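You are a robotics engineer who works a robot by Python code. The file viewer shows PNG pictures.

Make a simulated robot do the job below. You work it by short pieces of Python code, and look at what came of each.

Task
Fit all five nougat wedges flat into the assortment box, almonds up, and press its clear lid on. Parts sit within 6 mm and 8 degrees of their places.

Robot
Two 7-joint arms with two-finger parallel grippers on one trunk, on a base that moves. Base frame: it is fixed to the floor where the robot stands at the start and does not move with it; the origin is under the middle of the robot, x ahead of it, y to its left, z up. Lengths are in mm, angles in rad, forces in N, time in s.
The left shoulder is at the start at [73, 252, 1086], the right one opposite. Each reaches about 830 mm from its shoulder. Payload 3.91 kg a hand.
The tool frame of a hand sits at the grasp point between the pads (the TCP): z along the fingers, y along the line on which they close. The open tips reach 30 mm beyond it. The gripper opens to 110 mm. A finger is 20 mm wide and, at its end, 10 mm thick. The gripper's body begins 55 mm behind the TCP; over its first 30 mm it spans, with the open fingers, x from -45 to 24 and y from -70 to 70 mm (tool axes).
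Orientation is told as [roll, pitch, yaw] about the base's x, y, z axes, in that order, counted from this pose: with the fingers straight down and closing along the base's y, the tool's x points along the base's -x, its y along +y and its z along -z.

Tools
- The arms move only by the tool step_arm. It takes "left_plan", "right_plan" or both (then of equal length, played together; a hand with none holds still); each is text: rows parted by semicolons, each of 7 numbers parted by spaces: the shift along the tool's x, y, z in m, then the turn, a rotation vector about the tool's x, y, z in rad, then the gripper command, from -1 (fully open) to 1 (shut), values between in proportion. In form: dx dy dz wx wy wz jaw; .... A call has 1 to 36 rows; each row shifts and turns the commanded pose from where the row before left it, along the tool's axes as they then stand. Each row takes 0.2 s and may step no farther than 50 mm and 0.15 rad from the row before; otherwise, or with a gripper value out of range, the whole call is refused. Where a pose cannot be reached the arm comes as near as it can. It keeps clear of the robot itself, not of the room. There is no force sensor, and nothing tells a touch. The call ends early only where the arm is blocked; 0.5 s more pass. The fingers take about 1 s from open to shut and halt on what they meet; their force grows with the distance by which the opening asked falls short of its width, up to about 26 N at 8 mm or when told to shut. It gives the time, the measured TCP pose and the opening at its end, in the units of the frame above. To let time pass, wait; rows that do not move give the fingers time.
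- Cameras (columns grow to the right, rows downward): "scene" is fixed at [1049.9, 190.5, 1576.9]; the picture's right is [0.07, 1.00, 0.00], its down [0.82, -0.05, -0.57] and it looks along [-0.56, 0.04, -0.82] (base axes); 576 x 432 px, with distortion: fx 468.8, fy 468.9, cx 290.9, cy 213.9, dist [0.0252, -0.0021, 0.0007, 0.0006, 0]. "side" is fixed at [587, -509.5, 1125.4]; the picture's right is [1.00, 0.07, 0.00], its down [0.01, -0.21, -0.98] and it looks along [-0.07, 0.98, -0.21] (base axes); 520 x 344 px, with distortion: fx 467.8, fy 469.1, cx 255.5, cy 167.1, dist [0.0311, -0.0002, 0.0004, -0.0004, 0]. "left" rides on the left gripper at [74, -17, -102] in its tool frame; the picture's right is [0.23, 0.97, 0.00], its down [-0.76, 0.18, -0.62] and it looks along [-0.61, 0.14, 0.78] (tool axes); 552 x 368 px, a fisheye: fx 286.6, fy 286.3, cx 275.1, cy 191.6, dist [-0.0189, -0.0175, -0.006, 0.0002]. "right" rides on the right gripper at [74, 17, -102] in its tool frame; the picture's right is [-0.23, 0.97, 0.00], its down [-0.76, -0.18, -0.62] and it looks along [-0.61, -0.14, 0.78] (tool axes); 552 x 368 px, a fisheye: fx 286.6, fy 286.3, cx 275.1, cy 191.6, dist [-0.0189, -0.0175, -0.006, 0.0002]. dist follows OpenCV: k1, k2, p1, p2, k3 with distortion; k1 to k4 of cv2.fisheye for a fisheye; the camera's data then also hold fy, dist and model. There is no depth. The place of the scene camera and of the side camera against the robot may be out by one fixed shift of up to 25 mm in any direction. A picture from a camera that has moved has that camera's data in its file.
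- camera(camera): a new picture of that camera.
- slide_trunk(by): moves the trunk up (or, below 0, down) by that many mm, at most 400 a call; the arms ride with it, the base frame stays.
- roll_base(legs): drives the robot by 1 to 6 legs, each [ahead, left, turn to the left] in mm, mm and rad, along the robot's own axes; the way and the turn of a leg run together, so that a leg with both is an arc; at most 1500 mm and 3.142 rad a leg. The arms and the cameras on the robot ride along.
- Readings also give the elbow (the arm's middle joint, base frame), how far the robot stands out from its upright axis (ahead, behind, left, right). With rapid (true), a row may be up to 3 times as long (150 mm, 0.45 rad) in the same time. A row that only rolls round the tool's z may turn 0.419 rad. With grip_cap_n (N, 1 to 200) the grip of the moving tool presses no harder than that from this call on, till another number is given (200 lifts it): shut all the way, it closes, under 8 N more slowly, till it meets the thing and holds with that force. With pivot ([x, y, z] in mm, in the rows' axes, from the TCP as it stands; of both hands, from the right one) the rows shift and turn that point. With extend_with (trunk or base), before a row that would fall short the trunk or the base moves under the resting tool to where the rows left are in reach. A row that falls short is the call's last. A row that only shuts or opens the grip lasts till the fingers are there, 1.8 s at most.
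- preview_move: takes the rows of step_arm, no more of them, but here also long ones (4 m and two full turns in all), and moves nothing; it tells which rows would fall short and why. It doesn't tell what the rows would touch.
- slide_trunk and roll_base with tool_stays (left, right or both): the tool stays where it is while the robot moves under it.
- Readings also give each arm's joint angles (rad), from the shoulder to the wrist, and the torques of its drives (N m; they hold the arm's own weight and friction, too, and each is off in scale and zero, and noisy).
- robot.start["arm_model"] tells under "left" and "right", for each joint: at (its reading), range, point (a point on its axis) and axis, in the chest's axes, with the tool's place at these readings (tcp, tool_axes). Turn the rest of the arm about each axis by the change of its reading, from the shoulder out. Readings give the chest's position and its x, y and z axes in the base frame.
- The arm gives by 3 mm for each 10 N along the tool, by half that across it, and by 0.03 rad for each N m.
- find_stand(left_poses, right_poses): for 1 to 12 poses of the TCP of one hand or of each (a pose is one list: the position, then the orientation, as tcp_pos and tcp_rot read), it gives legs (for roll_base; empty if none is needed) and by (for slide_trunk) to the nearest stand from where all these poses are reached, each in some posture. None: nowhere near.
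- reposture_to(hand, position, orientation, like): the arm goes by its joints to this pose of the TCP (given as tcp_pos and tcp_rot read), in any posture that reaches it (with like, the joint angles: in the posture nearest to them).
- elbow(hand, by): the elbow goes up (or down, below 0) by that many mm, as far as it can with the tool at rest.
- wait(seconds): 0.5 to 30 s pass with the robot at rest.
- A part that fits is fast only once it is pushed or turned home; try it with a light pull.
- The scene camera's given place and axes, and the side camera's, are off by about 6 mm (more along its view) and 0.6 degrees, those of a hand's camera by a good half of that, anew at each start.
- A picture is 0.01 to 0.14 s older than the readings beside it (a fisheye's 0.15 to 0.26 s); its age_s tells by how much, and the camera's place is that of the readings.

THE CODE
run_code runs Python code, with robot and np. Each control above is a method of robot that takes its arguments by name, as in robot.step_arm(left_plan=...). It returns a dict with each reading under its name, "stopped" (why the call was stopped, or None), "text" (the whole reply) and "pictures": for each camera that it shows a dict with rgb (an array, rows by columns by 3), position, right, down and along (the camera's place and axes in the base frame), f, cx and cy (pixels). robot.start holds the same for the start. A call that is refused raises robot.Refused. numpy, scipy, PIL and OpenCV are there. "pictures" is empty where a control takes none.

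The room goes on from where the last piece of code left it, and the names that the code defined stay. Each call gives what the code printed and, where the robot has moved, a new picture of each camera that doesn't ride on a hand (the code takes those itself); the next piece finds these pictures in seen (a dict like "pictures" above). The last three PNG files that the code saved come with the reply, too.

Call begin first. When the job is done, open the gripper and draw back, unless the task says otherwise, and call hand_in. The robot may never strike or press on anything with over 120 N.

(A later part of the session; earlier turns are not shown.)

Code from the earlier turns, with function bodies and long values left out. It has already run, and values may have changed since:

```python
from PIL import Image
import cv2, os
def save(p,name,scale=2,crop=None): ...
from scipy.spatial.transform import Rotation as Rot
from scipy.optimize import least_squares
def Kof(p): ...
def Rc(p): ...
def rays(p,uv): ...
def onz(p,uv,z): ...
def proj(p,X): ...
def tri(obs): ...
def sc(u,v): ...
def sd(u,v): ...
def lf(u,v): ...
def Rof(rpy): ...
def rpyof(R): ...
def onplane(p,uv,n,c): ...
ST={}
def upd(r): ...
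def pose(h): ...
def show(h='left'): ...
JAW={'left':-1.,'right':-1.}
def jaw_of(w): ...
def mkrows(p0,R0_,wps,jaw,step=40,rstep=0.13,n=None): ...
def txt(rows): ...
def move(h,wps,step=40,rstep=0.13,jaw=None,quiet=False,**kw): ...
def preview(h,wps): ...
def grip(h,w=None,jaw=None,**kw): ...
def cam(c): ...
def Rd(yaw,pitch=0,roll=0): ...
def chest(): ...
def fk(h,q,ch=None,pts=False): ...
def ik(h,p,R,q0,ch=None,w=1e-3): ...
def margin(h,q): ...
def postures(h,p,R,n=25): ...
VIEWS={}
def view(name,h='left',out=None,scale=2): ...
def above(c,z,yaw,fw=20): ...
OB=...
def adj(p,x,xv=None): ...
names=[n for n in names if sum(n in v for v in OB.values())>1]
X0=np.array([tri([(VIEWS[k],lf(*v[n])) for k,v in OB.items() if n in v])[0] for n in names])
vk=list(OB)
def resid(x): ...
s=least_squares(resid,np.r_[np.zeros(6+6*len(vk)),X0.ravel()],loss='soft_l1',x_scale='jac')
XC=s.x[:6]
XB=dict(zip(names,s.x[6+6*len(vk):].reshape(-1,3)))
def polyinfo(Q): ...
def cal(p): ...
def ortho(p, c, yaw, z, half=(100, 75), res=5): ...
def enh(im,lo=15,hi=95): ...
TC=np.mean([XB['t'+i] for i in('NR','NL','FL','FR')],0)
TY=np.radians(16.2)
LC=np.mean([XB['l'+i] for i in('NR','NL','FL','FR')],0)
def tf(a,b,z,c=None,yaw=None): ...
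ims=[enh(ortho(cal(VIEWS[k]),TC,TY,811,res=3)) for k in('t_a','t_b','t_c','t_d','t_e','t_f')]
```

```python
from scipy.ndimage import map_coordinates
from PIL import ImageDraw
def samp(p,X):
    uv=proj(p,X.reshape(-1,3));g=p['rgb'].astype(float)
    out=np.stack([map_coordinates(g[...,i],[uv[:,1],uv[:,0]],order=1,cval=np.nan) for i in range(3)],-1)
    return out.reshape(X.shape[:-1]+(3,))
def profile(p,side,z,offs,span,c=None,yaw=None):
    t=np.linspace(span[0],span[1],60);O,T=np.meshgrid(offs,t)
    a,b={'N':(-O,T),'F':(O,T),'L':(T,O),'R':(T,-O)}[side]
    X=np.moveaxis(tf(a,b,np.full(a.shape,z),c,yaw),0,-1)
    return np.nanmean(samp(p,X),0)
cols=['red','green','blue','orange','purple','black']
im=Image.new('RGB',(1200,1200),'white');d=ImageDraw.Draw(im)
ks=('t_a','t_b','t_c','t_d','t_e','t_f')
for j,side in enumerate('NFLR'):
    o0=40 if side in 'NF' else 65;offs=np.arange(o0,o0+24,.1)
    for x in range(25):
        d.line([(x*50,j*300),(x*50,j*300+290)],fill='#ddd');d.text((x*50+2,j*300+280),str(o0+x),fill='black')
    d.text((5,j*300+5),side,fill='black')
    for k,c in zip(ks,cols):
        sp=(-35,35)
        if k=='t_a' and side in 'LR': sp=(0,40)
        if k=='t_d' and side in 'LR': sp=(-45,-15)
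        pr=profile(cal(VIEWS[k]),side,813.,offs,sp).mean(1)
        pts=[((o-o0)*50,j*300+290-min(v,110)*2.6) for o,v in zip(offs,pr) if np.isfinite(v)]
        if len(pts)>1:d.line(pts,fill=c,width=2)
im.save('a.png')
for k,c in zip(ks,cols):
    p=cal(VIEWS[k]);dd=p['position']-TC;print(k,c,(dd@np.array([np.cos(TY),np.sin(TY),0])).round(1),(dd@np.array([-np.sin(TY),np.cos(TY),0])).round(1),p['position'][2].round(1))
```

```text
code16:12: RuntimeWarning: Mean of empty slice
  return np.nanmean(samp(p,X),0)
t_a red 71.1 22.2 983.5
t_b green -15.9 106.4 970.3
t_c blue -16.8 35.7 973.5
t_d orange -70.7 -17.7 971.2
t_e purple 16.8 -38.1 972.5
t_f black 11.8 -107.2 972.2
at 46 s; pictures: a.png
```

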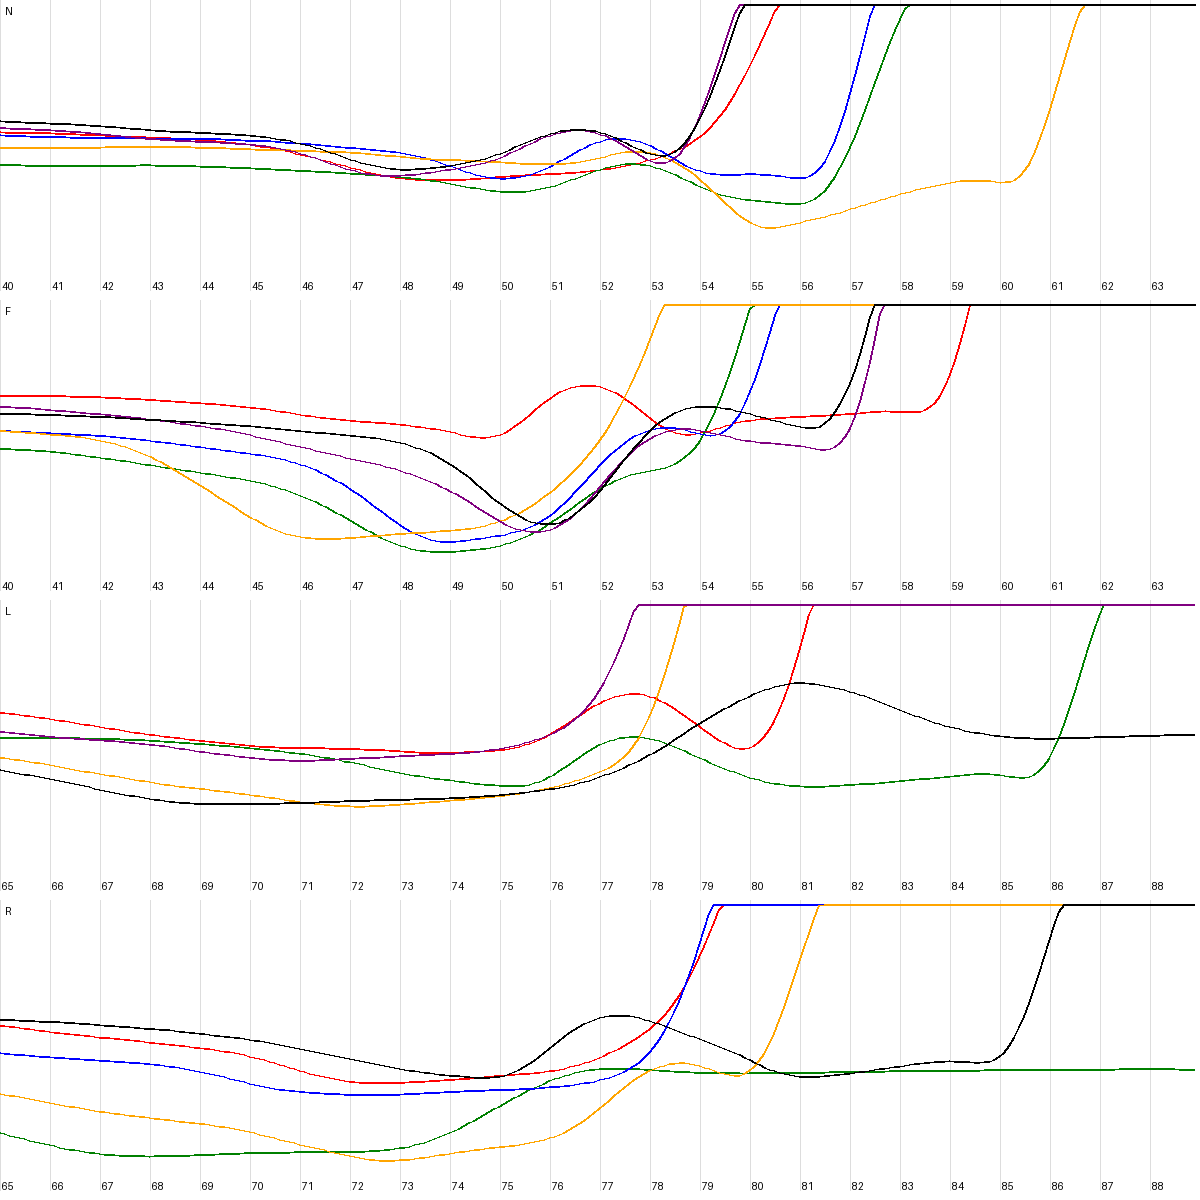

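```python
from scipy.ndimage import gaussian_filter1d
def edgepts(p,Q,z,rngmm=2.5,seg=4.,sig=1.5,skip=(),mask=None):
    out=[];offs=np.arange(-rngmm-1,rngmm+1.01,.1)
    for i in range(len(Q)):
        if i in skip: continue
        a,b=Q[i],Q[(i+1)%len(Q)];L=np.linalg.norm(b-a);t=(b-a)/L;n=np.array([-t[1],t[0]])
        k=max(2,int((L-5)/seg))
        for j in range(k):
            s0=2.5+(L-5)*j/k;s1=2.5+(L-5)*(j+1)/k;ss=np.linspace(s0,s1,8)
            X=a+ss[:,None,None]*t+offs[None,:,None]*n;X=np.concatenate([X,np.full(X.shape[:2]+(1,),z)],-1)
            if mask is not None:
                uv=proj(p,X[[0,0,-1,-1],[0,-1,0,-1]]).round().astype(int)
                if (uv<0).any() or (uv[:,0]>=552).any() or (uv[:,1]>=368).any() or mask[uv[:,1],uv[:,0]].any(): continue
            pr=samp(p,X).mean(0)
            if not np.isfinite(pr).all(): continue
            g=np.linalg.norm(gaussian_filter1d(pr,2,axis=0,order=1,mode='nearest'),axis=1)*10
            w=g*np.exp(-.5*(offs/sig)**2);pk=[m for m in range(10,len(offs)-10) if g[m]>=g[m-1] and g[m]>g[m+1]]
            if not pk: continue
            m=max(pk,key=lambda m:w[m]);
            if g[m]<4: continue
            out.append((i,a+t*(s0+s1)/2+n*offs[m],g[m]))
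    return out
def fitfree(p,Q,z,it=3):
    Q=Q.copy()
    for _ in range(it):
        E=edgepts(p,Q,z)
        def f(x):
            q=x.reshape(-1,2);r=[]
            for i,pt,g in E:
                t=q[(i+1)%4]-q[i];t/=np.linalg.norm(t);r.append(t[0]*(pt-q[i])[1]-t[1]*(pt-q[i])[0])
            return np.r_[r,.01*(x-Q.ravel())]
        Q=least_squares(f,Q.ravel(),loss='cauchy',f_scale=.25).x.reshape(-1,2)
    return Q,E
def o_px(X,c,yaw,half,res):
    X=np.array(X)[...,:2]-np.array(c)[:2];u=np.array([np.cos(yaw),np.sin(yaw)]);v=np.array([-np.sin(yaw),np.cos(yaw)])
    return np.stack([(half[0]-X@v)*res,(half[1]-X@u)*res],-1)
def draw(im,Q,c,yaw,half,res,col=(0,0,255),closed=True):
    cv2.polylines(im,[np.round(o_px(Q,c,yaw,half,res)*8).astype(np.int32)],closed,col,1,cv2.LINE_AA,3)
ZT=820.
src={'b':'brown1','p':'pink1','g':'green1','w':'white1','o':'orange1'}
POLY={};ims=[]
for c,k in src.items():
    p=cal(VIEWS[k]);Q=np.array([onz(p,lf(*OB[k][c+str(i)]),ZT)[0,:2] if c+str(i) in OB[k] else XB[c+str(i)][:2] for i in range(4)])
    Q,E=fitfree(p,Q,ZT);POLY[c]=Q;print(c,*polyinfo(Q),Q.mean(0))
    im=ortho(p,Q.mean(0),TY,ZT,(60,40),5);draw(im,Q,Q.mean(0),TY,(60,40),5);ims.append(im)
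ims.append(ims[0]*0)
save(np.vstack([np.hstack(ims[i:i+2]) for i in(0,2,4)]),'a.png',1)
```

```text
b len [42.78 61.41 24.99 54.06] ang [ 83.78  78.02  87.3  110.9 ] dir [ 120.07   18.09  -74.61 -143.71] area -1916 [735.93 490.55]
p len [62.42 37.62 45.32 52.98] ang [ 66.89  93.5  100.79  98.82] dir [ 144.34   57.83  -21.38 -102.55] area -2358 [622.52 437.1 ]
g len [ 98.99  55.65 100.87  35.6 ] ang [ 89.44  90.22  78.32 102.02] dir [ 112.89   23.12  -78.57 -156.55] area -4511 [475.02 393.81]
w len [ 98.5   30.02 101.43  48.43] ang [ 91.2   90.44 100.02  78.35] dir [ 104.06   14.5   -65.49 -167.14] area -3884 [508.89 263.46]
o len [36.67 45.92 37.4  53.87] ang [ 69.5  113.93  79.18  97.39] dir [ 106.92   40.85  -59.97 -142.57] area -1768 [535.97 157.23]
at 46 s; pictures: a.png
```

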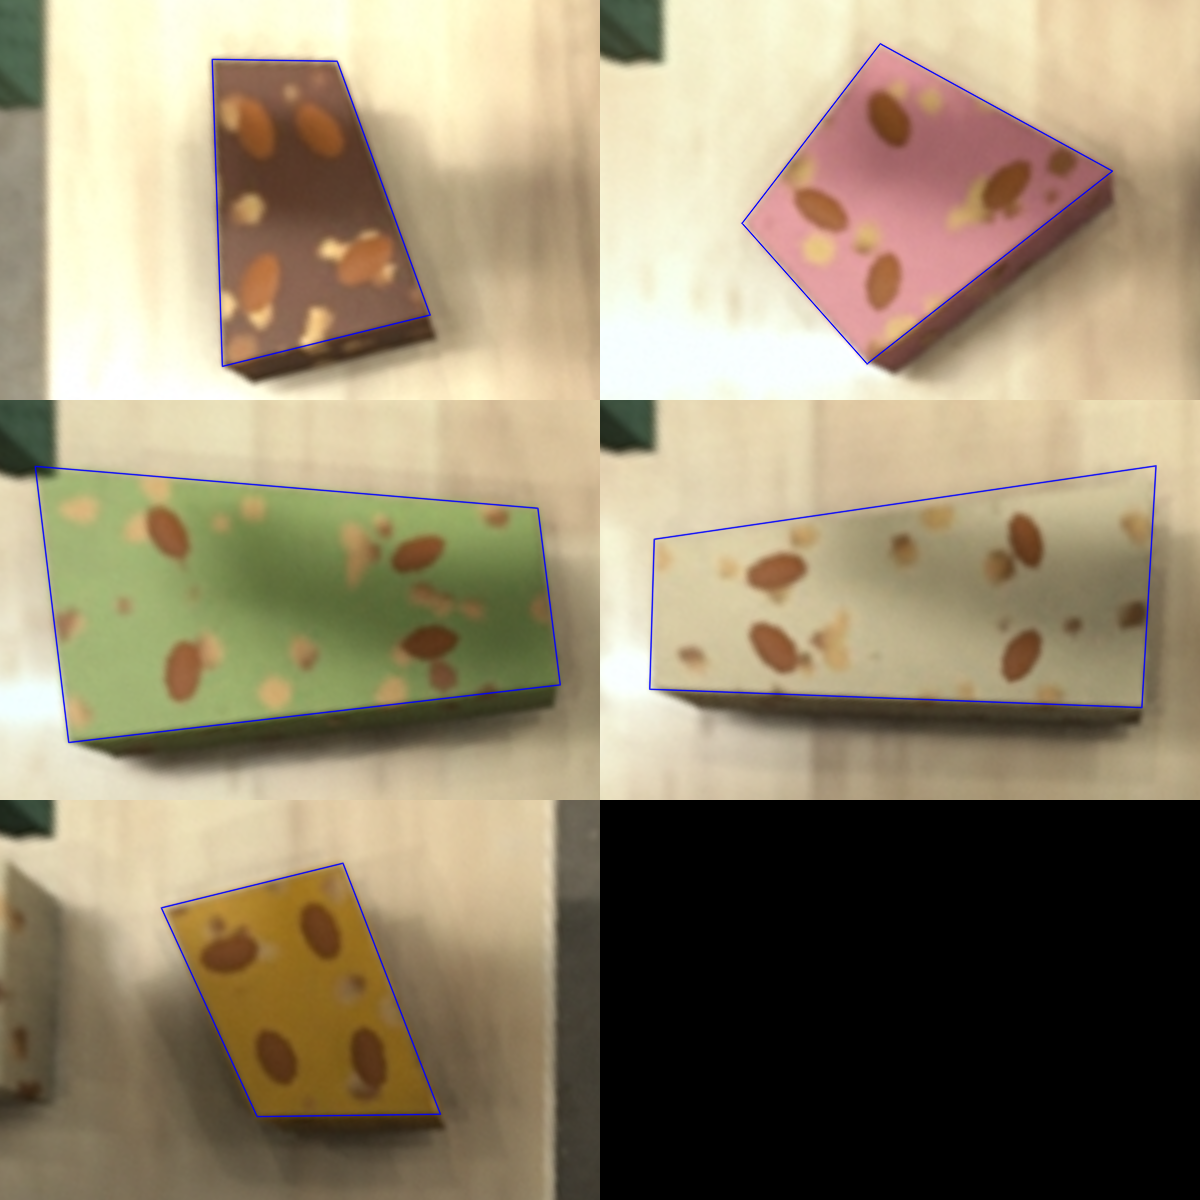

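```python
ims=[];WQ=[]
for k in('green1','y2','v0'):
    p=cal(VIEWS[k]);Q=np.array([XB['w'+str(i)][:2] for i in range(4)])
    Q,E=fitfree(p,Q,ZT);print(k,*polyinfo(Q),Q.mean(0));WQ.append(Q)
    im=ortho(p,Q.mean(0),TY,ZT,(60,30),5);draw(im,Q,Q.mean(0),TY,(60,30),5);ims.append(im)
save(np.vstack(ims),'a.png',1)
def rigid(A,B):
    a,b=A.mean(0),B.mean(0);H=(A-a).T@(B-b);th=np.arctan2(H[0,1]-H[1,0],H[0,0]+H[1,1]);return th,b-r2(th)@a
def r2(t): return np.array([[np.cos(t),-np.sin(t)],[np.sin(t),np.cos(t)]])
# layout frame: X along the tray's length, Y along its width; green at -X, pink at +Y
def line(a,b):
    a=np.array(a,float);b=np.array(b,float);t=(b-a)/np.linalg.norm(b-a);n=np.array([t[1],-t[0]]);return np.r_[n,n@a]  # n points to the right of a->b
def layout(x,Lh=76,Wh=51):
    g0,g1,w0,w1,c0,c1,d0,d1,m=x
    le=line((-Lh,-Wh),(-Lh,Wh));to=line((-Lh,Wh),(Lh,Wh));ri=line((Lh,Wh),(Lh,-Wh));bo=line((Lh,-Wh),(-Lh,-Wh))
    G=line((g1,Wh),(g0,-Wh));W=line((w0,-Wh),(w1,Wh));Cc=line((30,c1),(-30,c0));Dd=line((d1,0),(d0,-Wh))
    sides={'g':[le,to,G,bo],'w':[ri,bo,W,to],'p':[Cc,-G,to,-W],'b':[bo,-G,-Cc,Dd],'o':[-Cc,-W,bo,-Dd]}
    out={}
    for c,ls in sides.items():
        out[c]=np.array([np.linalg.solve(np.array([ls[i-1][:2],ls[i][:2]]),np.array([ls[i-1][2]+m,ls[i][2]+m])) for i in range(4)])
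    return out
MEAS=dict(POLY);MEAS['w']=(WQ[0]+WQ[1])/2
def f(x):
    Lq=layout(x);r=[]
    for c in Lq:
        th,t=rigid(Lq[c],MEAS[c]);r.append((Lq[c]@r2(th).T+t-MEAS[c]).ravel())
    return np.concatenate(r)
s=least_squares(f,[-37,-17,43,27,12,-3,3,-3,1.6],loss='soft_l1',f_scale=.4);print(s.x);print(s.fun.reshape(5,8))
LAY=layout(s.x)
for c in LAY: print(c,LAY[c].round(1).tolist(),*polyinfo(LAY[c]))
```

```text
green1 len [98.51 30.3  99.29 45.37] ang [89.64 89.83 98.9  81.63] dir [ 104.03   13.86  -67.24 -165.62] area -3720 [508.02 262.75]
y2 len [ 98.61  30.13 100.18  46.1 ] ang [90.32 90.05 99.13 80.5 ] dir [ 104.09   14.14  -66.74 -166.24] area -3763 [507.51 262.45]
v0 len [98.42 29.66 99.1  45.83] ang [89.   90.29 99.09 81.61] dir [ 103.52   13.82  -67.09 -165.48] area -3706 [507.65 262.94]
[-39.   -18.49  44.66  28.25  12.68  -2.33   5.89   0.1    1.13]
[[ 0.41 -0.1   0.08  0.59 -0.43  0.16 -0.06 -0.66]
 [ 0.4  -0.49  0.26  0.7  -0.67  0.46  0.01 -0.67]
 [ 0.07 -0.07 -0.25 -0.09  0.32  0.02 -0.13  0.14]
 [-0.39  0.04  0.13 -0.27  0.12 -0.03  0.14  0.27]
 [-0.04  0.27  0.01  0.02 -0.01 -0.72  0.05  0.43]]
g [[-74.9, -49.9], [-74.9, 49.9], [-19.9, 49.9], [-39.9, -49.9]] len [ 99.75  55.01 101.74  34.95] ang [ 90.    90.    78.63 101.37] dir [  90.      0.   -101.37  180.  ] area -4487
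w [[74.9, 49.9], [74.9, -49.9], [45.6, -49.9], [29.6, 49.9]] len [ 99.75  29.26 101.03  45.31] ang [90.   90.   99.14 80.86] dir [-90.   180.    99.14   0.  ] area -3719
p [[35.7, -2.6], [-25.1, 12.6], [-17.6, 49.9], [27.3, 49.9]] len [62.67 38.01 44.86 53.16] ang [ 66.81  92.68 101.37  99.14] dir [165.95  78.63   0.   -80.86] area -2367
b [[4.6, -49.9], [-37.6, -49.9], [-25.5, 10.4], [-1.5, 4.4]] len [42.25 61.48 24.71 54.62] ang [ 83.52  78.63  87.32 110.53] dir [180.    78.63 -14.05 -83.52] area -1905
o [[0.8, 3.8], [36.1, -5.0], [43.3, -49.9], [6.9, -49.9]] len [36.41 45.43 36.44 54.04] ang [ 69.47 113.19  80.86  96.48] dir [-14.05 -80.86 180.    96.48] area -1739
at 46 s; pictures: a.png
```

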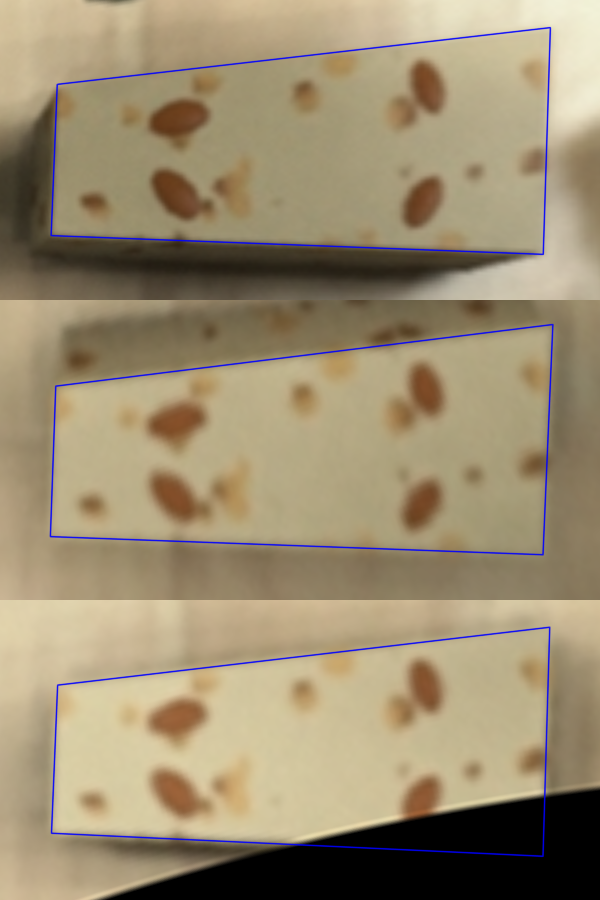

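```python
TD=dict(Wf=59.3,Lf=84.2,Wr=54.,Lr=79.,z0=800.5,zf=803.,zr=813.)
def sil(p,c,yaw,side,td):
    # returns (offset, z) of the outline-forming edge of this side
    d=p['position'][:2]-np.array(c[:2]);u=np.array([np.cos(yaw),np.sin(yaw)]);v=np.array([-u[1],u[0]])
    co={'N':-d@u,'F':d@u,'L':d@v,'R':-d@v}[side];H=p['position'][2]
    f_,r_=(td['Wf'],td['Wr']) if side in'NF' else (td['Lf'],td['Lr'])
    return max([(f_,td['z0']),(f_,td['zf']),(r_,td['zr'])],key=lambda e:(e[0]-co)/(H-e[1]))
def traypts(p,c,yaw,td=None,rg=4.):
    td=td or TD;out=[]
    for side in'NFLR':
        o,z=sil(p,c,yaw,side,td);offs=np.arange(o-rg-2,o+rg+2,.1);half=72 if side in'NF' else 47
        for t0 in np.arange(-half,half-3,4.):
            O,T=np.meshgrid(offs,np.linspace(t0,t0+4,6))
            a,b={'N':(-O,T),'F':(O,T),'L':(T,O),'R':(T,-O)}[side]
            X=np.moveaxis(tf(a,b,np.full(a.shape,z),c,yaw),0,-1);pr=samp(p,X).mean(0)
            if not np.isfinite(pr).all(): continue
            g=gaussian_filter1d(pr.mean(1),2,order=1,mode='nearest');m=20+np.argmax(g[20:-20])
            ins=pr[m-18];ou=pr[m+18]
            if ins.max()>115 or ins.max()-ins.min()>22 or ou.mean()<120 or ou[0]<ou[1] or ou[0]-ou[2]>75 or ins.mean()<12: continue
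            lev=(ins.mean()+ou.mean())/2;seg=pr[m-18:m+19].mean(1);k=np.argmax(seg>lev)
            if k==0: continue
            of=offs[m-18+k-1]+.1*(lev-seg[k-1])/(seg[k]-seg[k-1])
            a,b={'N':(-of,t0+2),'F':(of,t0+2),'L':(t0+2,of),'R':(t0+2,-of)}[side]
            out.append((side,proj(p,tf(a,b,z,c,yaw))[0]))
    return out
def trayres(p,E,c,yaw,td):
    r=[];u=np.array([np.cos(yaw),np.sin(yaw)]);v=np.array([-u[1],u[0]])
    for side in'NFLR':
        uv=[e[1] for e in E if e[0]==side]
        if not uv: continue
        o,z=sil(p,c,yaw,side,td);d=onz(p,uv,z)[:,:2]-np.array(c[:2])
        r.append({'N':-d@u,'F':d@u,'L':d@v,'R':-d@v}[side]-o)
    return np.concatenate(r)
ks=['t_a','t_b','t_c','t_d','t_e','t_f','tray1','v0','y1','y2','lid1','pink1','white1']
ES={k:traypts(cal(VIEWS[k]),TC,TY) for k in ks}
print({k:[sum(e[0]==s for e in ES[k]) for s in'NFLR'] for k in ks})
def f(x):
    td=dict(TD,Wf=x[0],Lf=x[1],Wr=x[2],Lr=x[3],z0=x[4],zf=x[5],zr=x[6]);r=[[(x[4]-800.5)/1,(x[5]-x[4]-2.5)/1,(x[6]-813)/2],x[10:13]/.5,x[13:16]/.002]
    xv=x[16:].reshape(-1,6);r+=[(xv[:,:3]/.6).ravel(),(xv[:,3:]/.002).ravel()]
    for k,v in zip(ks,xv): r.append(trayres(adj(VIEWS[k],XC+x[10:16],v),ES[k],x[7:9],x[9],td)/.3)
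    return np.concatenate(r)
s=least_squares(f,np.r_[59.3,84.2,54,79,800.5,803,813,TC[:2],TY,np.zeros(6+6*len(ks))],loss='soft_l1',x_scale='jac',max_nfev=25)
print(s.x[:10],np.degrees(s.x[9]),s.x[10:13],s.x[13:16]*1000,np.sqrt(np.mean(s.fun[9+6*len(ks):]**2))*.3)
print(s.x[16:].reshape(-1,6)*[1,1,1,1e3,1e3,1e3])
```

```text
{'t_a': [36, 30, 18, 15], 't_b': [33, 33, 22, 0], 't_c': [25, 33, 0, 23], 't_d': [30, 36, 13, 19], 't_e': [34, 25, 20, 0], 't_f': [36, 36, 5, 23], 'tray1': [26, 36, 12, 23], 'v0': [36, 36, 23, 13], 'y1': [28, 36, 0, 23], 'y2': [36, 8, 13, 23], 'lid1': [0, 30, 10, 0], 'pink1': [0, 32, 11, 20], 'white1': [36, 0, 14, 17]}
[ 59.78  84.8   53.64  78.48 801.87 802.88 813.04 646.15 284.71   0.28] 15.939019202193954 [0.12 0.05 0.38] [ 1.25 -0.1  -0.06] 0.12259770660652987
[[ 0.38  0.27 -0.77  0.6  -5.51  0.62]
 [ 0.24 -0.54  0.03 -0.84 -0.37  2.15]
 [-0.26  0.22 -0.39  0.53  0.41 -0.58]
 [ 0.83  0.24 -0.33  0.2  -0.06  0.87]
 [-0.66  0.04  0.35 -0.29 -0.19  0.52]
 [-0.59 -0.66  0.14 -0.15  0.45  0.1 ]
 [ 0.31  0.35 -0.08 -0.06 -0.29  0.75]
 [-0.45  0.08  1.19  1.52 -1.51 -0.42]
 [-0.09 -0.47  0.05 -0.65 -0.06 -1.94]
 [ 0.09  0.71 -0.19  0.48 -0.43 -1.62]
 [ 0.65  0.05  0.    0.16 -0.55 -1.08]
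 [-0.66 -1.21  0.24 -2.66  1.24  0.69]
 [ 0.17  0.15 -0.24 -0.1  -0.1  -0.38]]
at 46 s; pictures: none, as the robot has not moved
```

```python
XC=XC+s.x[10:16];TD.update(dict(zip(['Wf','Lf','Wr','Lr','z0','zf','zr'],s.x[:7])));TC=np.r_[s.x[7:9],803.];TY=s.x[9]
def fittray(p,c=None,yaw=None,it=2):
    x=np.r_[(TC if c is None else c)[:2],TY if yaw is None else yaw]
    for i in range(it):
        E=traypts(p,x[:2],x[2]);x0=x.copy()
        s=least_squares(lambda x:np.r_[trayres(p,E,x[:2],x[2],TD),.02*(x-x0)[:2]],x,loss='cauchy',f_scale=.3);x=s.x
    return x,[sum(e[0]==k for e in E) for k in'NFLR'],float(np.median(np.abs(s.fun)))
def nudge(h,d=(0,0,0),w=(0,0,0),n=1,**kw):
    # shift d and turn w given in base axes
    p,R=pose(h);d=R.T@np.array(d,float)/1000/n;w=R.T@np.array(w,float)/n;dR=Rot.from_rotvec(w).as_matrix();rows=[]
    for i in range(n): rows.append(list(d)+list(w)+[JAW[h]]);d=dR.T@d
    r=upd(robot.step_arm(**{h+'_plan':txt(rows)},**kw))
    if r['stopped']: print('STOPPED',r['stopped'])
    return r
move('left',[(tf(0,0,880),Rd(TY))])
for d in [(0,0,0),(1,0,0),(1,0,0),(0,1,0),(0,1,0),(-2,-2,0),(0,0,-2),(0,0,-5),(0,0,7),(0,0,0)]:
    nudge('left',d);a=pose('left')[0];p=cal(view('tmp'));x,n,m=fittray(p)
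    print(d,a,ST['left_tcp_pos'],ST['left_tcp_rot'],'true',pose('left')[0][:2]-(x[:2]-TC[:2]),round(np.degrees(x[2]),2),n,round(m,2),ST['chest position'])
```

```text
t 49.0 left [645.3, 285.2, 880.1] [-0.001, -0.007, 0.275] w 110.1 q [2.122, 0.744, -1.634, 1.874, 1.56, -1.513, 1.121] elb [416.2, 491.3, 1084.3] chest [274.1, -20.4, 1094.6] stopped None
   err [-0.9  0.5  0.1] [0.001, -0.007, -0.003]
(0, 0, 0) [645.4 285.2 880.1] [645.4, 285.3, 880.0] [-0.001, -0.007, 0.276] true [645.93 285.98] 15.95 [36, 36, 13, 18] 0.05 [274.1, -20.4, 1094.6]
(1, 0, 0) [644.9 285.3 879.2] [644.9, 285.2, 879.1] [-0.001, -0.007, 0.276] true [644.95 285.66] 15.92 [36, 36, 14, 18] 0.07 [274.1, -20.4, 1094.6]
(1, 0, 0) [646.  284.7 881.2] [646.0, 284.6, 881.3] [-0.001, -0.007, 0.276] true [646.31 284.35] 16.01 [36, 36, 13, 18] 0.15 [274.1, -20.4, 1094.6]
(0, 1, 0) [645.3 286.7 880.6] [645.3, 286.8, 880.6] [-0.001, -0.007, 0.276] true [645.7  284.52] 15.92 [31, 36, 13, 18] 0.27 [274.1, -20.4, 1094.6]
(0, 1, 0) [646.5 287.3 879. ] [646.5, 287.3, 879.0] [-0.001, -0.007, 0.276] true [646.51 287.23] 15.94 [36, 36, 14, 19] 0.12 [274.1, -20.4, 1094.6]
(-2, -2, 0) [644.2 285.1 881.8] [644.2, 285.0, 881.8] [-0.001, -0.007, 0.276] true [645.76 285.61] 15.86 [36, 36, 14, 18] 0.16 [274.1, -20.4, 1094.6]
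(0, 0, -2) [644.  284.8 878.6] [643.9, 284.7, 878.5] [-0.001, -0.007, 0.276] true [643.82 284.53] 15.98 [36, 36, 14, 18] 0.07 [274.1, -20.4, 1094.6]
(0, 0, -5) [643.8 285.2 873.6] [643.7, 285.0, 873.8] [-0.001, -0.007, 0.276] true [644.48 285.29] 15.86 [36, 36, 13, 18] 0.03 [274.1, -20.4, 1094.6]
(0, 0, 7) [642.7 285.3 878.9] [642.8, 285.4, 878.6] [-0.001, -0.007, 0.276] true [642.42 285.86] 15.87 [36, 36, 15, 18] 0.23 [274.1, -20.4, 1094.6]
(0, 0, 0) [642.8 285.4 878.6] [642.8, 285.3, 878.6] [-0.001, -0.007, 0.276] true [642.43 285.74] 15.85 [36, 36, 15, 18] 0.23 [274.1, -20.4, 1094.6]
at 59 s; pictures: scene, side
```

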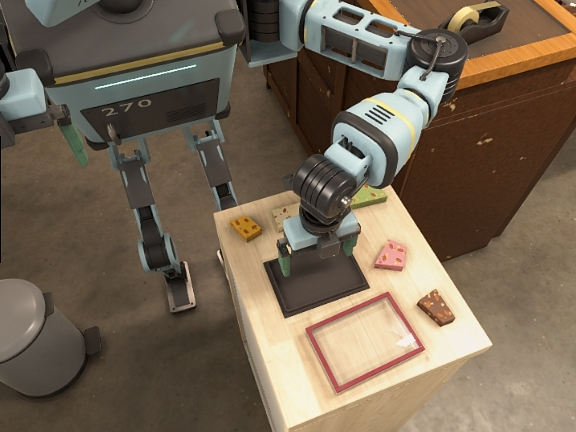

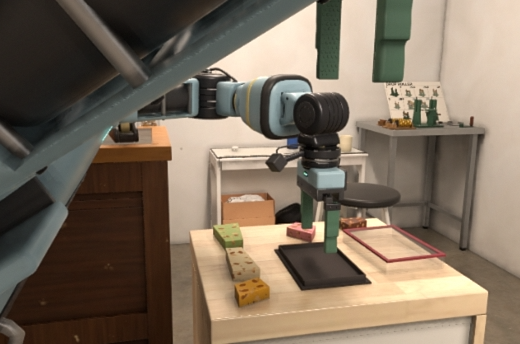

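```python
def shiftcam(p,d):
    q=dict(p);q['position']=p['position']+np.array(d,float);return q
def fittray(p,c=None,yaw=None,it=2,zs=1.0):
    # returns tray x,y,yaw as seen by camera p, and a height correction of the camera
    x=np.r_[(TC if c is None else c)[:2],TY if yaw is None else yaw,0.]
    for i in range(it):
        E=traypts(shiftcam(p,(0,0,x[3])),x[:2],x[2]);x0=x.copy()
        s=least_squares(lambda x:np.r_[trayres(shiftcam(p,(0,0,x[3])),E,x[:2],x[2],TD),.02*(x-x0)[:2],.3*x[3]/zs],x,loss='soft_l1',f_scale=.3);x=s.x
    return x,[sum(e[0]==k for e in E) for k in'NFLR'],float(np.median(np.abs(s.fun)))
cum=np.zeros(3);b=None
for d in [(0,0,0),(1,0,0),(1,0,0),(1,0,0),(0,1,0),(0,1,0),(0,1,0),(-3,-3,0),(0,0,-2),(0,0,-5),(0,0,7),(0,0,0)]:
    nudge('left',d);cum+=d;p=cal(view('tmp'));x,n,m=fittray(p)
    tr=p['position']-np.r_[x[:2]-TC[:2],-x[3]];rd=pose('left')[0]
    if b is None: b=(tr,rd,p['position'])
    print(cum,'cam-true',tr-b[0],'tcp read',rd-b[1],'cam read',p['position']-b[2],round(np.degrees(x[2]),2),round(m,2),np.array(ST['left_joint angles']))
```

```text
[0. 0. 0.] cam-true [0. 0. 0.] tcp read [0. 0. 0.] cam read [0. 0. 0.] 15.93 0.05 [ 2.12  0.74 -1.63  1.88  1.56 -1.51  1.13]
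[1. 0. 0.] cam-true [ 2.42 -0.44  1.15] tcp read [ 2.4 -0.2  2.6] cam read [ 1.7  -0.3   1.61] 15.96 0.03 [ 2.12  0.74 -1.63  1.87  1.56 -1.52  1.12]
[2. 0. 0.] cam-true [ 3.35 -0.69  1.07] tcp read [3.8 0.  0.3] cam read [2.1  1.1  1.71] 15.92 0.03 [ 2.12  0.74 -1.63  1.87  1.56 -1.52  1.12]
[3. 0. 0.] cam-true [ 5.   -0.79  1.11] tcp read [ 4.3 -1.6  1.6] cam read [3.3  0.5  2.31] 15.85 0.03 [ 2.12  0.73 -1.62  1.86  1.56 -1.52  1.12]
[3. 1. 0.] cam-true [4.89 0.23 0.01] tcp read [4.3 1.4 0.4] cam read [3.9  0.7  1.41] 15.84 0.03 [ 2.12  0.74 -1.63  1.86  1.56 -1.52  1.12]
[3. 2. 0.] cam-true [ 4.83  1.39 -0.02] tcp read [5.2 0.7 1.1] cam read [3.8 1.7 0.5] 15.9 0.03 [ 2.12  0.74 -1.63  1.86  1.56 -1.52  1.11]
[3. 3. 0.] cam-true [ 4.98  2.79 -0.02] tcp read [5.  2.7 0.5] cam read [ 4.5  2.9 -0.1] 15.91 0.04 [ 2.12  0.74 -1.62  1.86  1.56 -1.52  1.11]
[0. 0. 0.] cam-true [ 1.82 -0.08 -0.01] tcp read [1.1 0.  0.6] cam read [1.6 0.1 1.4] 16.0 0.03 [ 2.12  0.74 -1.62  1.87  1.55 -1.52  1.12]
[ 0.  0. -2.] cam-true [ 1.64  0.24 -2.08] tcp read [ 1.3 -0.5 -1.6] cam read [ 1.4  0.7 -0.2] 15.95 0.04 [ 2.11  0.74 -1.63  1.87  1.55 -1.51  1.12]
[ 0.  0. -7.] cam-true [ 2.29 -0.17 -6.96] tcp read [ 1.8 -0.5 -6.7] cam read [ 0.9   0.5  -5.49] 15.82 0.03 [ 2.11  0.74 -1.64  1.87  1.55 -1.5   1.12]
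[0. 0. 0.] cam-true [ 1.75 -0.13 -0.05] tcp read [2.9 0.3 1.1] cam read [ 1.8 -0.8  1.3] 15.93 0.03 [ 2.12  0.74 -1.63  1.87  1.56 -1.51  1.12]
[0. 0. 0.] cam-true [ 1.84 -0.1  -0.09] tcp read [2.9 0.3 1.1] cam read [ 1.8 -0.8  1.2] 15.94 0.04 [ 2.12  0.74 -1.63  1.87  1.56 -1.51  1.12]
at 71 s; pictures: scene, side
```

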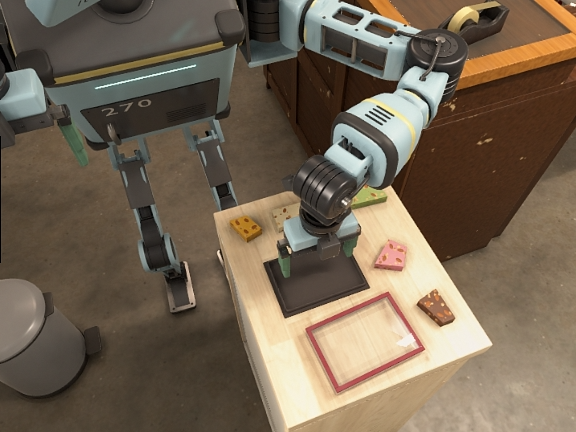

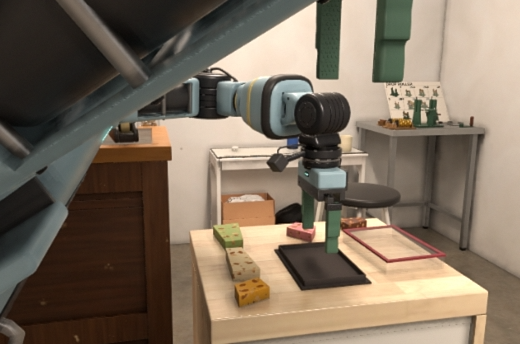

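```python
Ms=[];
for k,p in VIEWS.items():
    q=cal(p);t,R=p['tcp'];Ms.append(np.r_[R.T@(q['position']-t),Rot.from_matrix(R.T@Rc(q)).as_rotvec()])
Ms=np.array(Ms);print(Ms.mean(0),Ms.std(0)*[1,1,1,1e3,1e3,1e3])
MOUNT={'left':(Ms.mean(0)[:3],Rot.from_rotvec(Ms.mean(0)[3:]).as_matrix())}
def fused(p,h='left'):
    # camera and TCP poses made consistent with one another (mean of the two readings)
    q=adj(p,XCS[h]);t,R=p['tcp'];mp,mR=MOUNT[h]
    R2=Rc(q)@mR.T;U_,_,Vt=np.linalg.svd(R+R2);Rm=U_@Vt
    t2=q['position']-Rm@mp;tm=(t+t2)/2
    q['position']=tm+Rm@mp;q['right'],q['down'],q['along']=(Rm@mR).T;q['tcp']=(tm,Rm);return q
XCS={'left':XC}
p=fused(VIEWS['tmp']);t,R=p['tcp'];im=cv2.resize(p['rgb'],None,fx=4,fy=4,interpolation=cv2.INTER_CUBIC)
def dl(im,p,X,sc,col=(255,0,0),closed=False):
    X=np.array(X,float)
    if closed: X=np.r_[X,X[:1]]
    Y=np.concatenate([np.linspace(X[i],X[i+1],12) for i in range(len(X)-1)])
    cv2.polylines(im,[np.round(((proj(p,Y)+.5)*sc-.5)*8).astype(np.int32)],False,col,1,cv2.LINE_AA,3)
for sg in(-1,1):
    dl(im,p,t+np.array([[10,55*sg,-30],[10,55*sg,30],[-10,55*sg,30],[-10,55*sg,-30]])@R.T,4)
    dl(im,p,t+np.array([[10,55*sg,30],[10,65*sg,30],[-10,65*sg,30],[-10,55*sg,30]])@R.T,4,(0,0,255))
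save(np.hstack([im[400:1000,350:800],im[550:1150,1350:1800]]),'a.png',1.5)
```

```text
[  76.73  -16.64 -101.87   -0.57   -0.45    1.28] [0.88 0.96 0.66 1.31 1.43 1.33]
at 71 s; pictures: a.png
```

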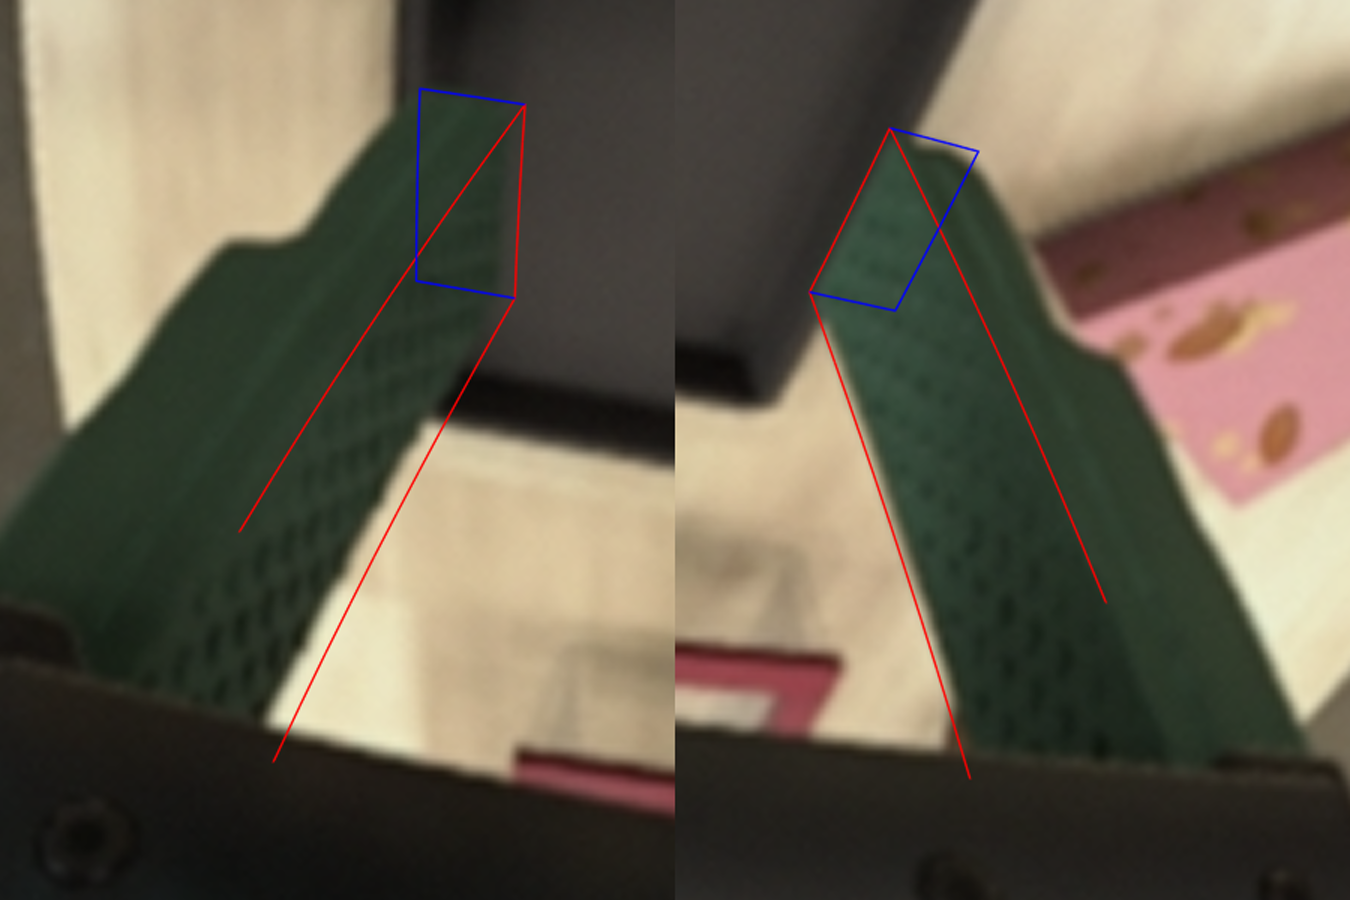

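```python
def Rt(yaw,rx=0,ry=0): return Rd(yaw)@Rot.from_rotvec([rx,ry,0]).as_matrix()
for i,(yaw,rx,ry) in enumerate([(TY,0,.45),(TY,0,-.3),(TY,.4,0),(TY,-.4,0),(TY-1.57,0,.45),(TY-1.57,.4,0),(TY-1.57,-.4,0)]):
    R=Rt(yaw,rx,ry);pos=TC-R@np.array([10,0,110.])
    pv=preview('left',[(pos,R)])
    print(i,pos,pv)
    if 'every row' in pv:
        move('left',[(pos,R)],quiet=True);view('k%d'%i);show()
move('left',[(tf(0,0,910),Rd(TY))])
```

```text
0 [700.82 300.33 897.7 ] every row is in reach
t 72.7 left [699.9, 299.6, 898.4] [0.008, 0.452, 0.282] w 110.1 q [2.103, 0.436, -1.623, 1.154, 1.888, -1.864, 0.75] elb [489.7, 424.2, 1081.3] chest [273.5, -21.6, 1095.8] stopped None
1 [624.08 278.41 911.04] every row is in reach
t 74.8 left [624.0, 278.3, 910.3] [-0.007, -0.301, 0.28] w 110.1 q [2.225, 0.845, -1.663, 2.171, 1.337, -1.443, 1.344] elb [390.0, 516.9, 1107.1] chest [274.6, -20.1, 1090.9] stopped None
2 [644.   328.65 904.32] every row is in reach
t 76.4 left [644.3, 329.4, 904.3] [-0.392, 0.0, 0.278] w 110.1 q [2.084, 0.986, -1.532, 1.822, 1.831, -1.302, 0.796] elb [348.5, 536.6, 1076.3] chest [274.6, -20.1, 1090.9] stopped None
3 [667.53 246.27 904.32] every row is in reach
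t 78.7 left [667.6, 245.5, 906.5] [0.395, 0.002, 0.28] w 110.1 q [2.258, 0.394, -1.778, 1.681, 1.574, -1.784, 1.257] elb [494.7, 409.3, 1127.0] chest [273.3, -21.3, 1095.2] stopped None
4 [661.81 230.06 897.7 ] every row is in reach
t 82.1 left [660.5, 230.5, 896.9] [0.001, 0.449, -1.287] w 110.1 q [2.265, 0.335, -1.833, 1.686, 1.587, -1.782, -0.253] elb [505.2, 396.3, 1129.0] chest [273.6, -21.1, 1096.6] stopped None
5 [690.08 286.9  904.32] every row is in reach
t 84.0 left [691.7, 286.2, 904.2] [-0.396, -0.002, -1.298] w 110.1 q [2.142, 0.476, -1.667, 1.286, 1.913, -1.78, -0.756] elb [479.7, 433.6, 1097.9] chest [273.4, -22.1, 1098.5] stopped None
6 [607.72 263.31 904.32] every row is in reach
t 86.3 left [606.9, 263.9, 902.7] [0.395, 0.004, -1.289] w 110.1 q [2.218, 0.834, -1.728, 2.292, 1.183, -1.431, -0.073] elb [390.3, 513.0, 1110.1] chest [273.0, -21.7, 1098.5] stopped None
t 89.2 left [648.5, 284.2, 913.0] [-0.003, 0.001, 0.278] w 110.1 q [2.176, 0.733, -1.599, 1.854, 1.627, -1.571, 1.115] elb [420.9, 493.0, 1097.8] chest [273.6, -19.4, 1093.2] stopped None
   err [ 2.3 -0.5  3. ] [-0.003, 0.0, -0.0]
at 89 s; pictures: scene, side
```

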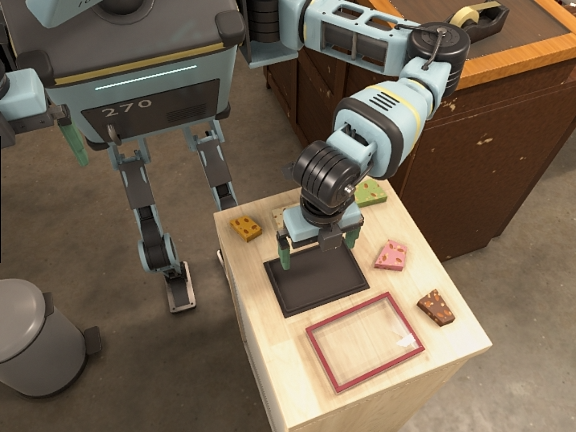

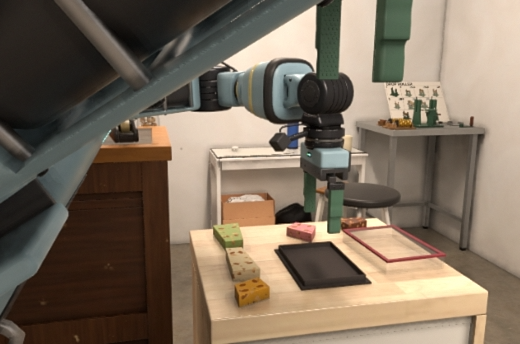

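```python
ks=['t_a','t_b','t_c','t_d','t_e','t_f','tray1','v0','y1','y2','lid1','pink1','white1']+[k for k in VIEWS if k[0]=='k']
FV={k:fused(VIEWS[k]) for k in ks}
ES={k:traypts(FV[k],TC,TY) for k in ks}
print({k:[sum(e[0]==s for e in ES[k]) for s in'NFLR'] for k in ks if k[0]=='k'})
def f(x):
    td=dict(TD,Wf=x[0],Lf=x[1],Wr=x[2],Lr=x[3],z0=x[4],zf=x[5],zr=x[6]);r=[[(x[5]-x[4]-2.)/.7,(x[6]-x[5]-10)/2],x[10:13]/4,x[13:16]/.006]
    xv=x[16:].reshape(-1,6);r+=[(xv[:,:3]/.45).ravel(),(xv[:,3:]/.001).ravel()]
    for k,v in zip(ks,xv): r.append(trayres(adj(FV[k],x[10:16],v),ES[k],x[7:9],x[9],td)/.4)
    return np.concatenate(r)
s=least_squares(f,np.r_[[TD[k] for k in['Wf','Lf','Wr','Lr','z0','zf','zr']],TC[:2],TY,np.zeros(6+6*len(ks))],loss='soft_l1',x_scale='jac',max_nfev=20)
print(s.x[:10],np.degrees(s.x[9]),s.x[10:13],'tool',MOUNT['left'][1]@s.x[10:13],s.x[13:16]*1000,np.sqrt(np.mean(s.fun[8+6*len(ks):]**2))*.4)
print(np.sqrt(np.diag(np.linalg.inv(s.jac.T@s.jac)))[:13])
print(s.x[16:].reshape(-1,6)*[1,1,1,1e3,1e3,1e3])
```

```text
{'k0': [36, 32, 23, 20], 'k1': [27, 36, 23, 23], 'k2': [17, 36, 23, 23], 'k3': [24, 36, 23, 18], 'k4': [34, 36, 4, 23], 'k5': [32, 36, 0, 23], 'k6': [33, 36, 0, 23]}
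[ 59.69  84.62  53.11  78.06 801.55 802.97 813.4  646.16 284.88   0.28] 16.19726517917719 [-0.27  0.03  0.5 ] tool [-0.39 -0.19  0.37] [ 1.18  2.76 -3.24] 0.11207378430607538
[0.17 0.23 0.32 0.39 0.64 0.55 0.65 0.17 0.15 0.   0.28 0.44 0.66]
[[ 0.82  0.17 -0.41  0.09 -1.91 -0.16]
 [ 0.74 -0.53  0.18 -0.37 -0.24  0.49]
 [ 0.8   0.03 -0.26 -0.03 -0.17  0.08]
 [ 0.16  0.05 -0.17 -0.15  0.05  0.54]
 [ 0.1  -0.13 -0.02  0.   -0.16  0.56]
 [-0.52  0.46  0.72  0.57  0.38  0.05]
 [ 0.46  0.16 -0.38 -0.07 -0.46  0.39]
 [-0.5   0.06  1.33  0.22 -0.36  0.16]
 [-0.27 -0.15 -0.05 -0.04  0.1  -0.7 ]
 [ 0.22  0.28  0.33 -0.05 -0.38 -0.7 ]
 [ 0.18  0.17  0.08  0.11 -0.04 -0.26]
 [-1.09 -1.38  0.29 -1.09  0.3   0.27]
 [ 0.36  0.07 -0.15  0.06 -0.03 -0.26]
 [-0.33 -0.55 -0.23 -0.37  0.08  0.08]
 [ 0.05  0.36 -0.39 -0.12  0.16  0.4 ]
 [-0.78 -0.03  0.49 -0.45  0.48 -0.14]
 [ 0.26  0.04  0.07  0.28 -0.34 -0.19]
 [-0.56 -0.36 -0.43 -0.1   0.21 -0.51]
 [-0.2   0.41 -0.43  0.07 -0.11 -0.32]
 [-0.15 -0.18  0.56 -0.31 -0.4  -0.15]]
at 89 s; pictures: none, as the robot has not moved
```

```python
XC=XC+s.x[10:16];XCS['left']=XC;TD.update(dict(zip(['Wf','Lf','Wr','Lr','z0','zf','zr'],s.x[:7])));TC=np.r_[s.x[7:9],803.];TY=s.x[9]
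Ms=[]
for k,p in VIEWS.items():
    q=adj(p,XC);t,R=p['tcp'];Ms.append(np.r_[R.T@(q['position']-t),Rot.from_matrix(R.T@Rc(q)).as_rotvec()])
Ms=np.array(Ms);MOUNT['left']=(Ms.mean(0)[:3],Rot.from_rotvec(Ms.mean(0)[3:]).as_matrix());print(MOUNT['left'][0])
SHAPE={};WHERE={}
for c in LAY:
    th,t=rigid(LAY[c],MEAS[c]);SHAPE[c]=(MEAS[c]-t)@r2(th);WHERE[c]=np.r_[t,th]
def place(Q,x): return np.array(Q)@r2(x[2]).T+x[:2]
def centroid(Q):
    cr=Q[:,0]*np.roll(Q[:,1],-1)-Q[:,1]*np.roll(Q[:,0],-1);return ((Q+np.roll(Q,-1,0))*cr[:,None]).sum(0)/(3*cr.sum())
print({c:centroid(SHAPE[c]) for c in SHAPE})
def locate(c,p,z,x0,it=3,rg=3.,mask=None,skip=()):
    x=np.array(x0,float);cen=centroid(SHAPE[c]);S_=SHAPE[c]-cen;y=np.r_[place(cen,x),x[2]]
    for k in range(it):
        E=edgepts(p,place(S_,y),z,rngmm=rg if k==0 else 2.,sig=rg if k==0 else 1.2,mask=mask,skip=skip)
        def f(y):
            q=place(S_,y);r=[]
            for i,pt,g in E:
                t=q[(i+1)%4]-q[i];t/=np.linalg.norm(t);r.append(t[0]*(pt-q[i])[1]-t[1]*(pt-q[i])[0])
            return np.array(r)
        s=least_squares(f,y,loss='cauchy' if k else 'soft_l1',f_scale=.3,x_scale=[1,1,.03]);y=s.x
    return np.r_[y[:2]-r2(y[2])@cen,y[2]],[sum(e[0]==i for e in E) for i in range(4)],round(float(np.median(np.abs(s.fun))),2)
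def graspdef(c,i,j,pt):
    # grip across edges i and j on the line through pt; gives centre, closing direction, width
    Q=SHAPE[c];a=line(Q[i],Q[(i+1)%4]);b=line(Q[j],Q[(j+1)%4]);d=b[:2]-a[:2];d/=np.linalg.norm(d);pt=np.array(pt,float)
    s1=(a[2]-a[:2]@pt)/(a[:2]@d);s2=(b[2]-b[:2]@pt)/(b[:2]@d)
    return pt+d*(s1+s2)/2,np.arctan2(d[1],d[0]),abs(s1-s2)
def wrap(a): return (a+np.pi)%(2*np.pi)-np.pi
def gpose(c,x,near):
    g,ph,w=GR[c];yaw=ph+x[2]-np.pi/2;yaw=near+wrap(2*(yaw-near))/2
    return place(g,x),yaw
GR={'o':graspdef('o',1,3,centroid(SHAPE['o']))};print(GR)
g,yaw=gpose('o',WHERE['o'],np.radians(-141));print(g,np.degrees(yaw))
JAW['left']=jaw_of(GR['o'][2]+18)
wp=[(np.r_[g,875],Rd(yaw))];print(preview('left',wp));move('left',wp)
def look(name='tmp',h='left'): return fused(view(name,h),h)
def toolview(p,polys,name,c=None,z=820,half=(60,45),res=8,yaw=None):
    c=p['tcp'][0] if c is None else c;yaw=TY if yaw is None else yaw
    im=ortho(p,c,yaw,z,half,res)
    for Q in polys: draw(im,Q,c,yaw,half,res)
    save(im,name,1)
p=look();x,n,m=locate('o',p,820.3,WHERE['o']);print(x,WHERE['o'],n,m);WHERE['o']=x
toolview(p,[place(SHAPE['o'],x)],'a.png')
```

```text
[  76.21  -16.72 -101.48]
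{'g': array([-52.02,   3.63]), 'w': array([55.97,  3.36]), 'p': array([ 6.42, 26.19]), 'b': array([-15.54, -23.77]), 'o': array([ 21.3 , -25.51])}
{'o': (array([ 21.67, -25.46]), np.float64(0.14169172015810508), np.float64(35.4464599235239))}
[536.22 157.24] -140.8606110929985
every row is in reach
t 94.1 left [534.1, 158.4, 874.0] [0.002, 0.006, -2.462] w 53.7 q [2.105, 0.572, -1.648, 2.285, 1.511, -1.513, -1.031] elb [460.6, 458.9, 1082.8] chest [272.2, -20.4, 1096.2] stopped None
   err [-2.1  1.2 -1. ] [0.002, -0.006, -0.004]
[524.77 126.27   2.11] [525.57 125.55   2.11] [7, 10, 8, 12] 0.22
at 95 s; pictures: scene, side, a.png
```

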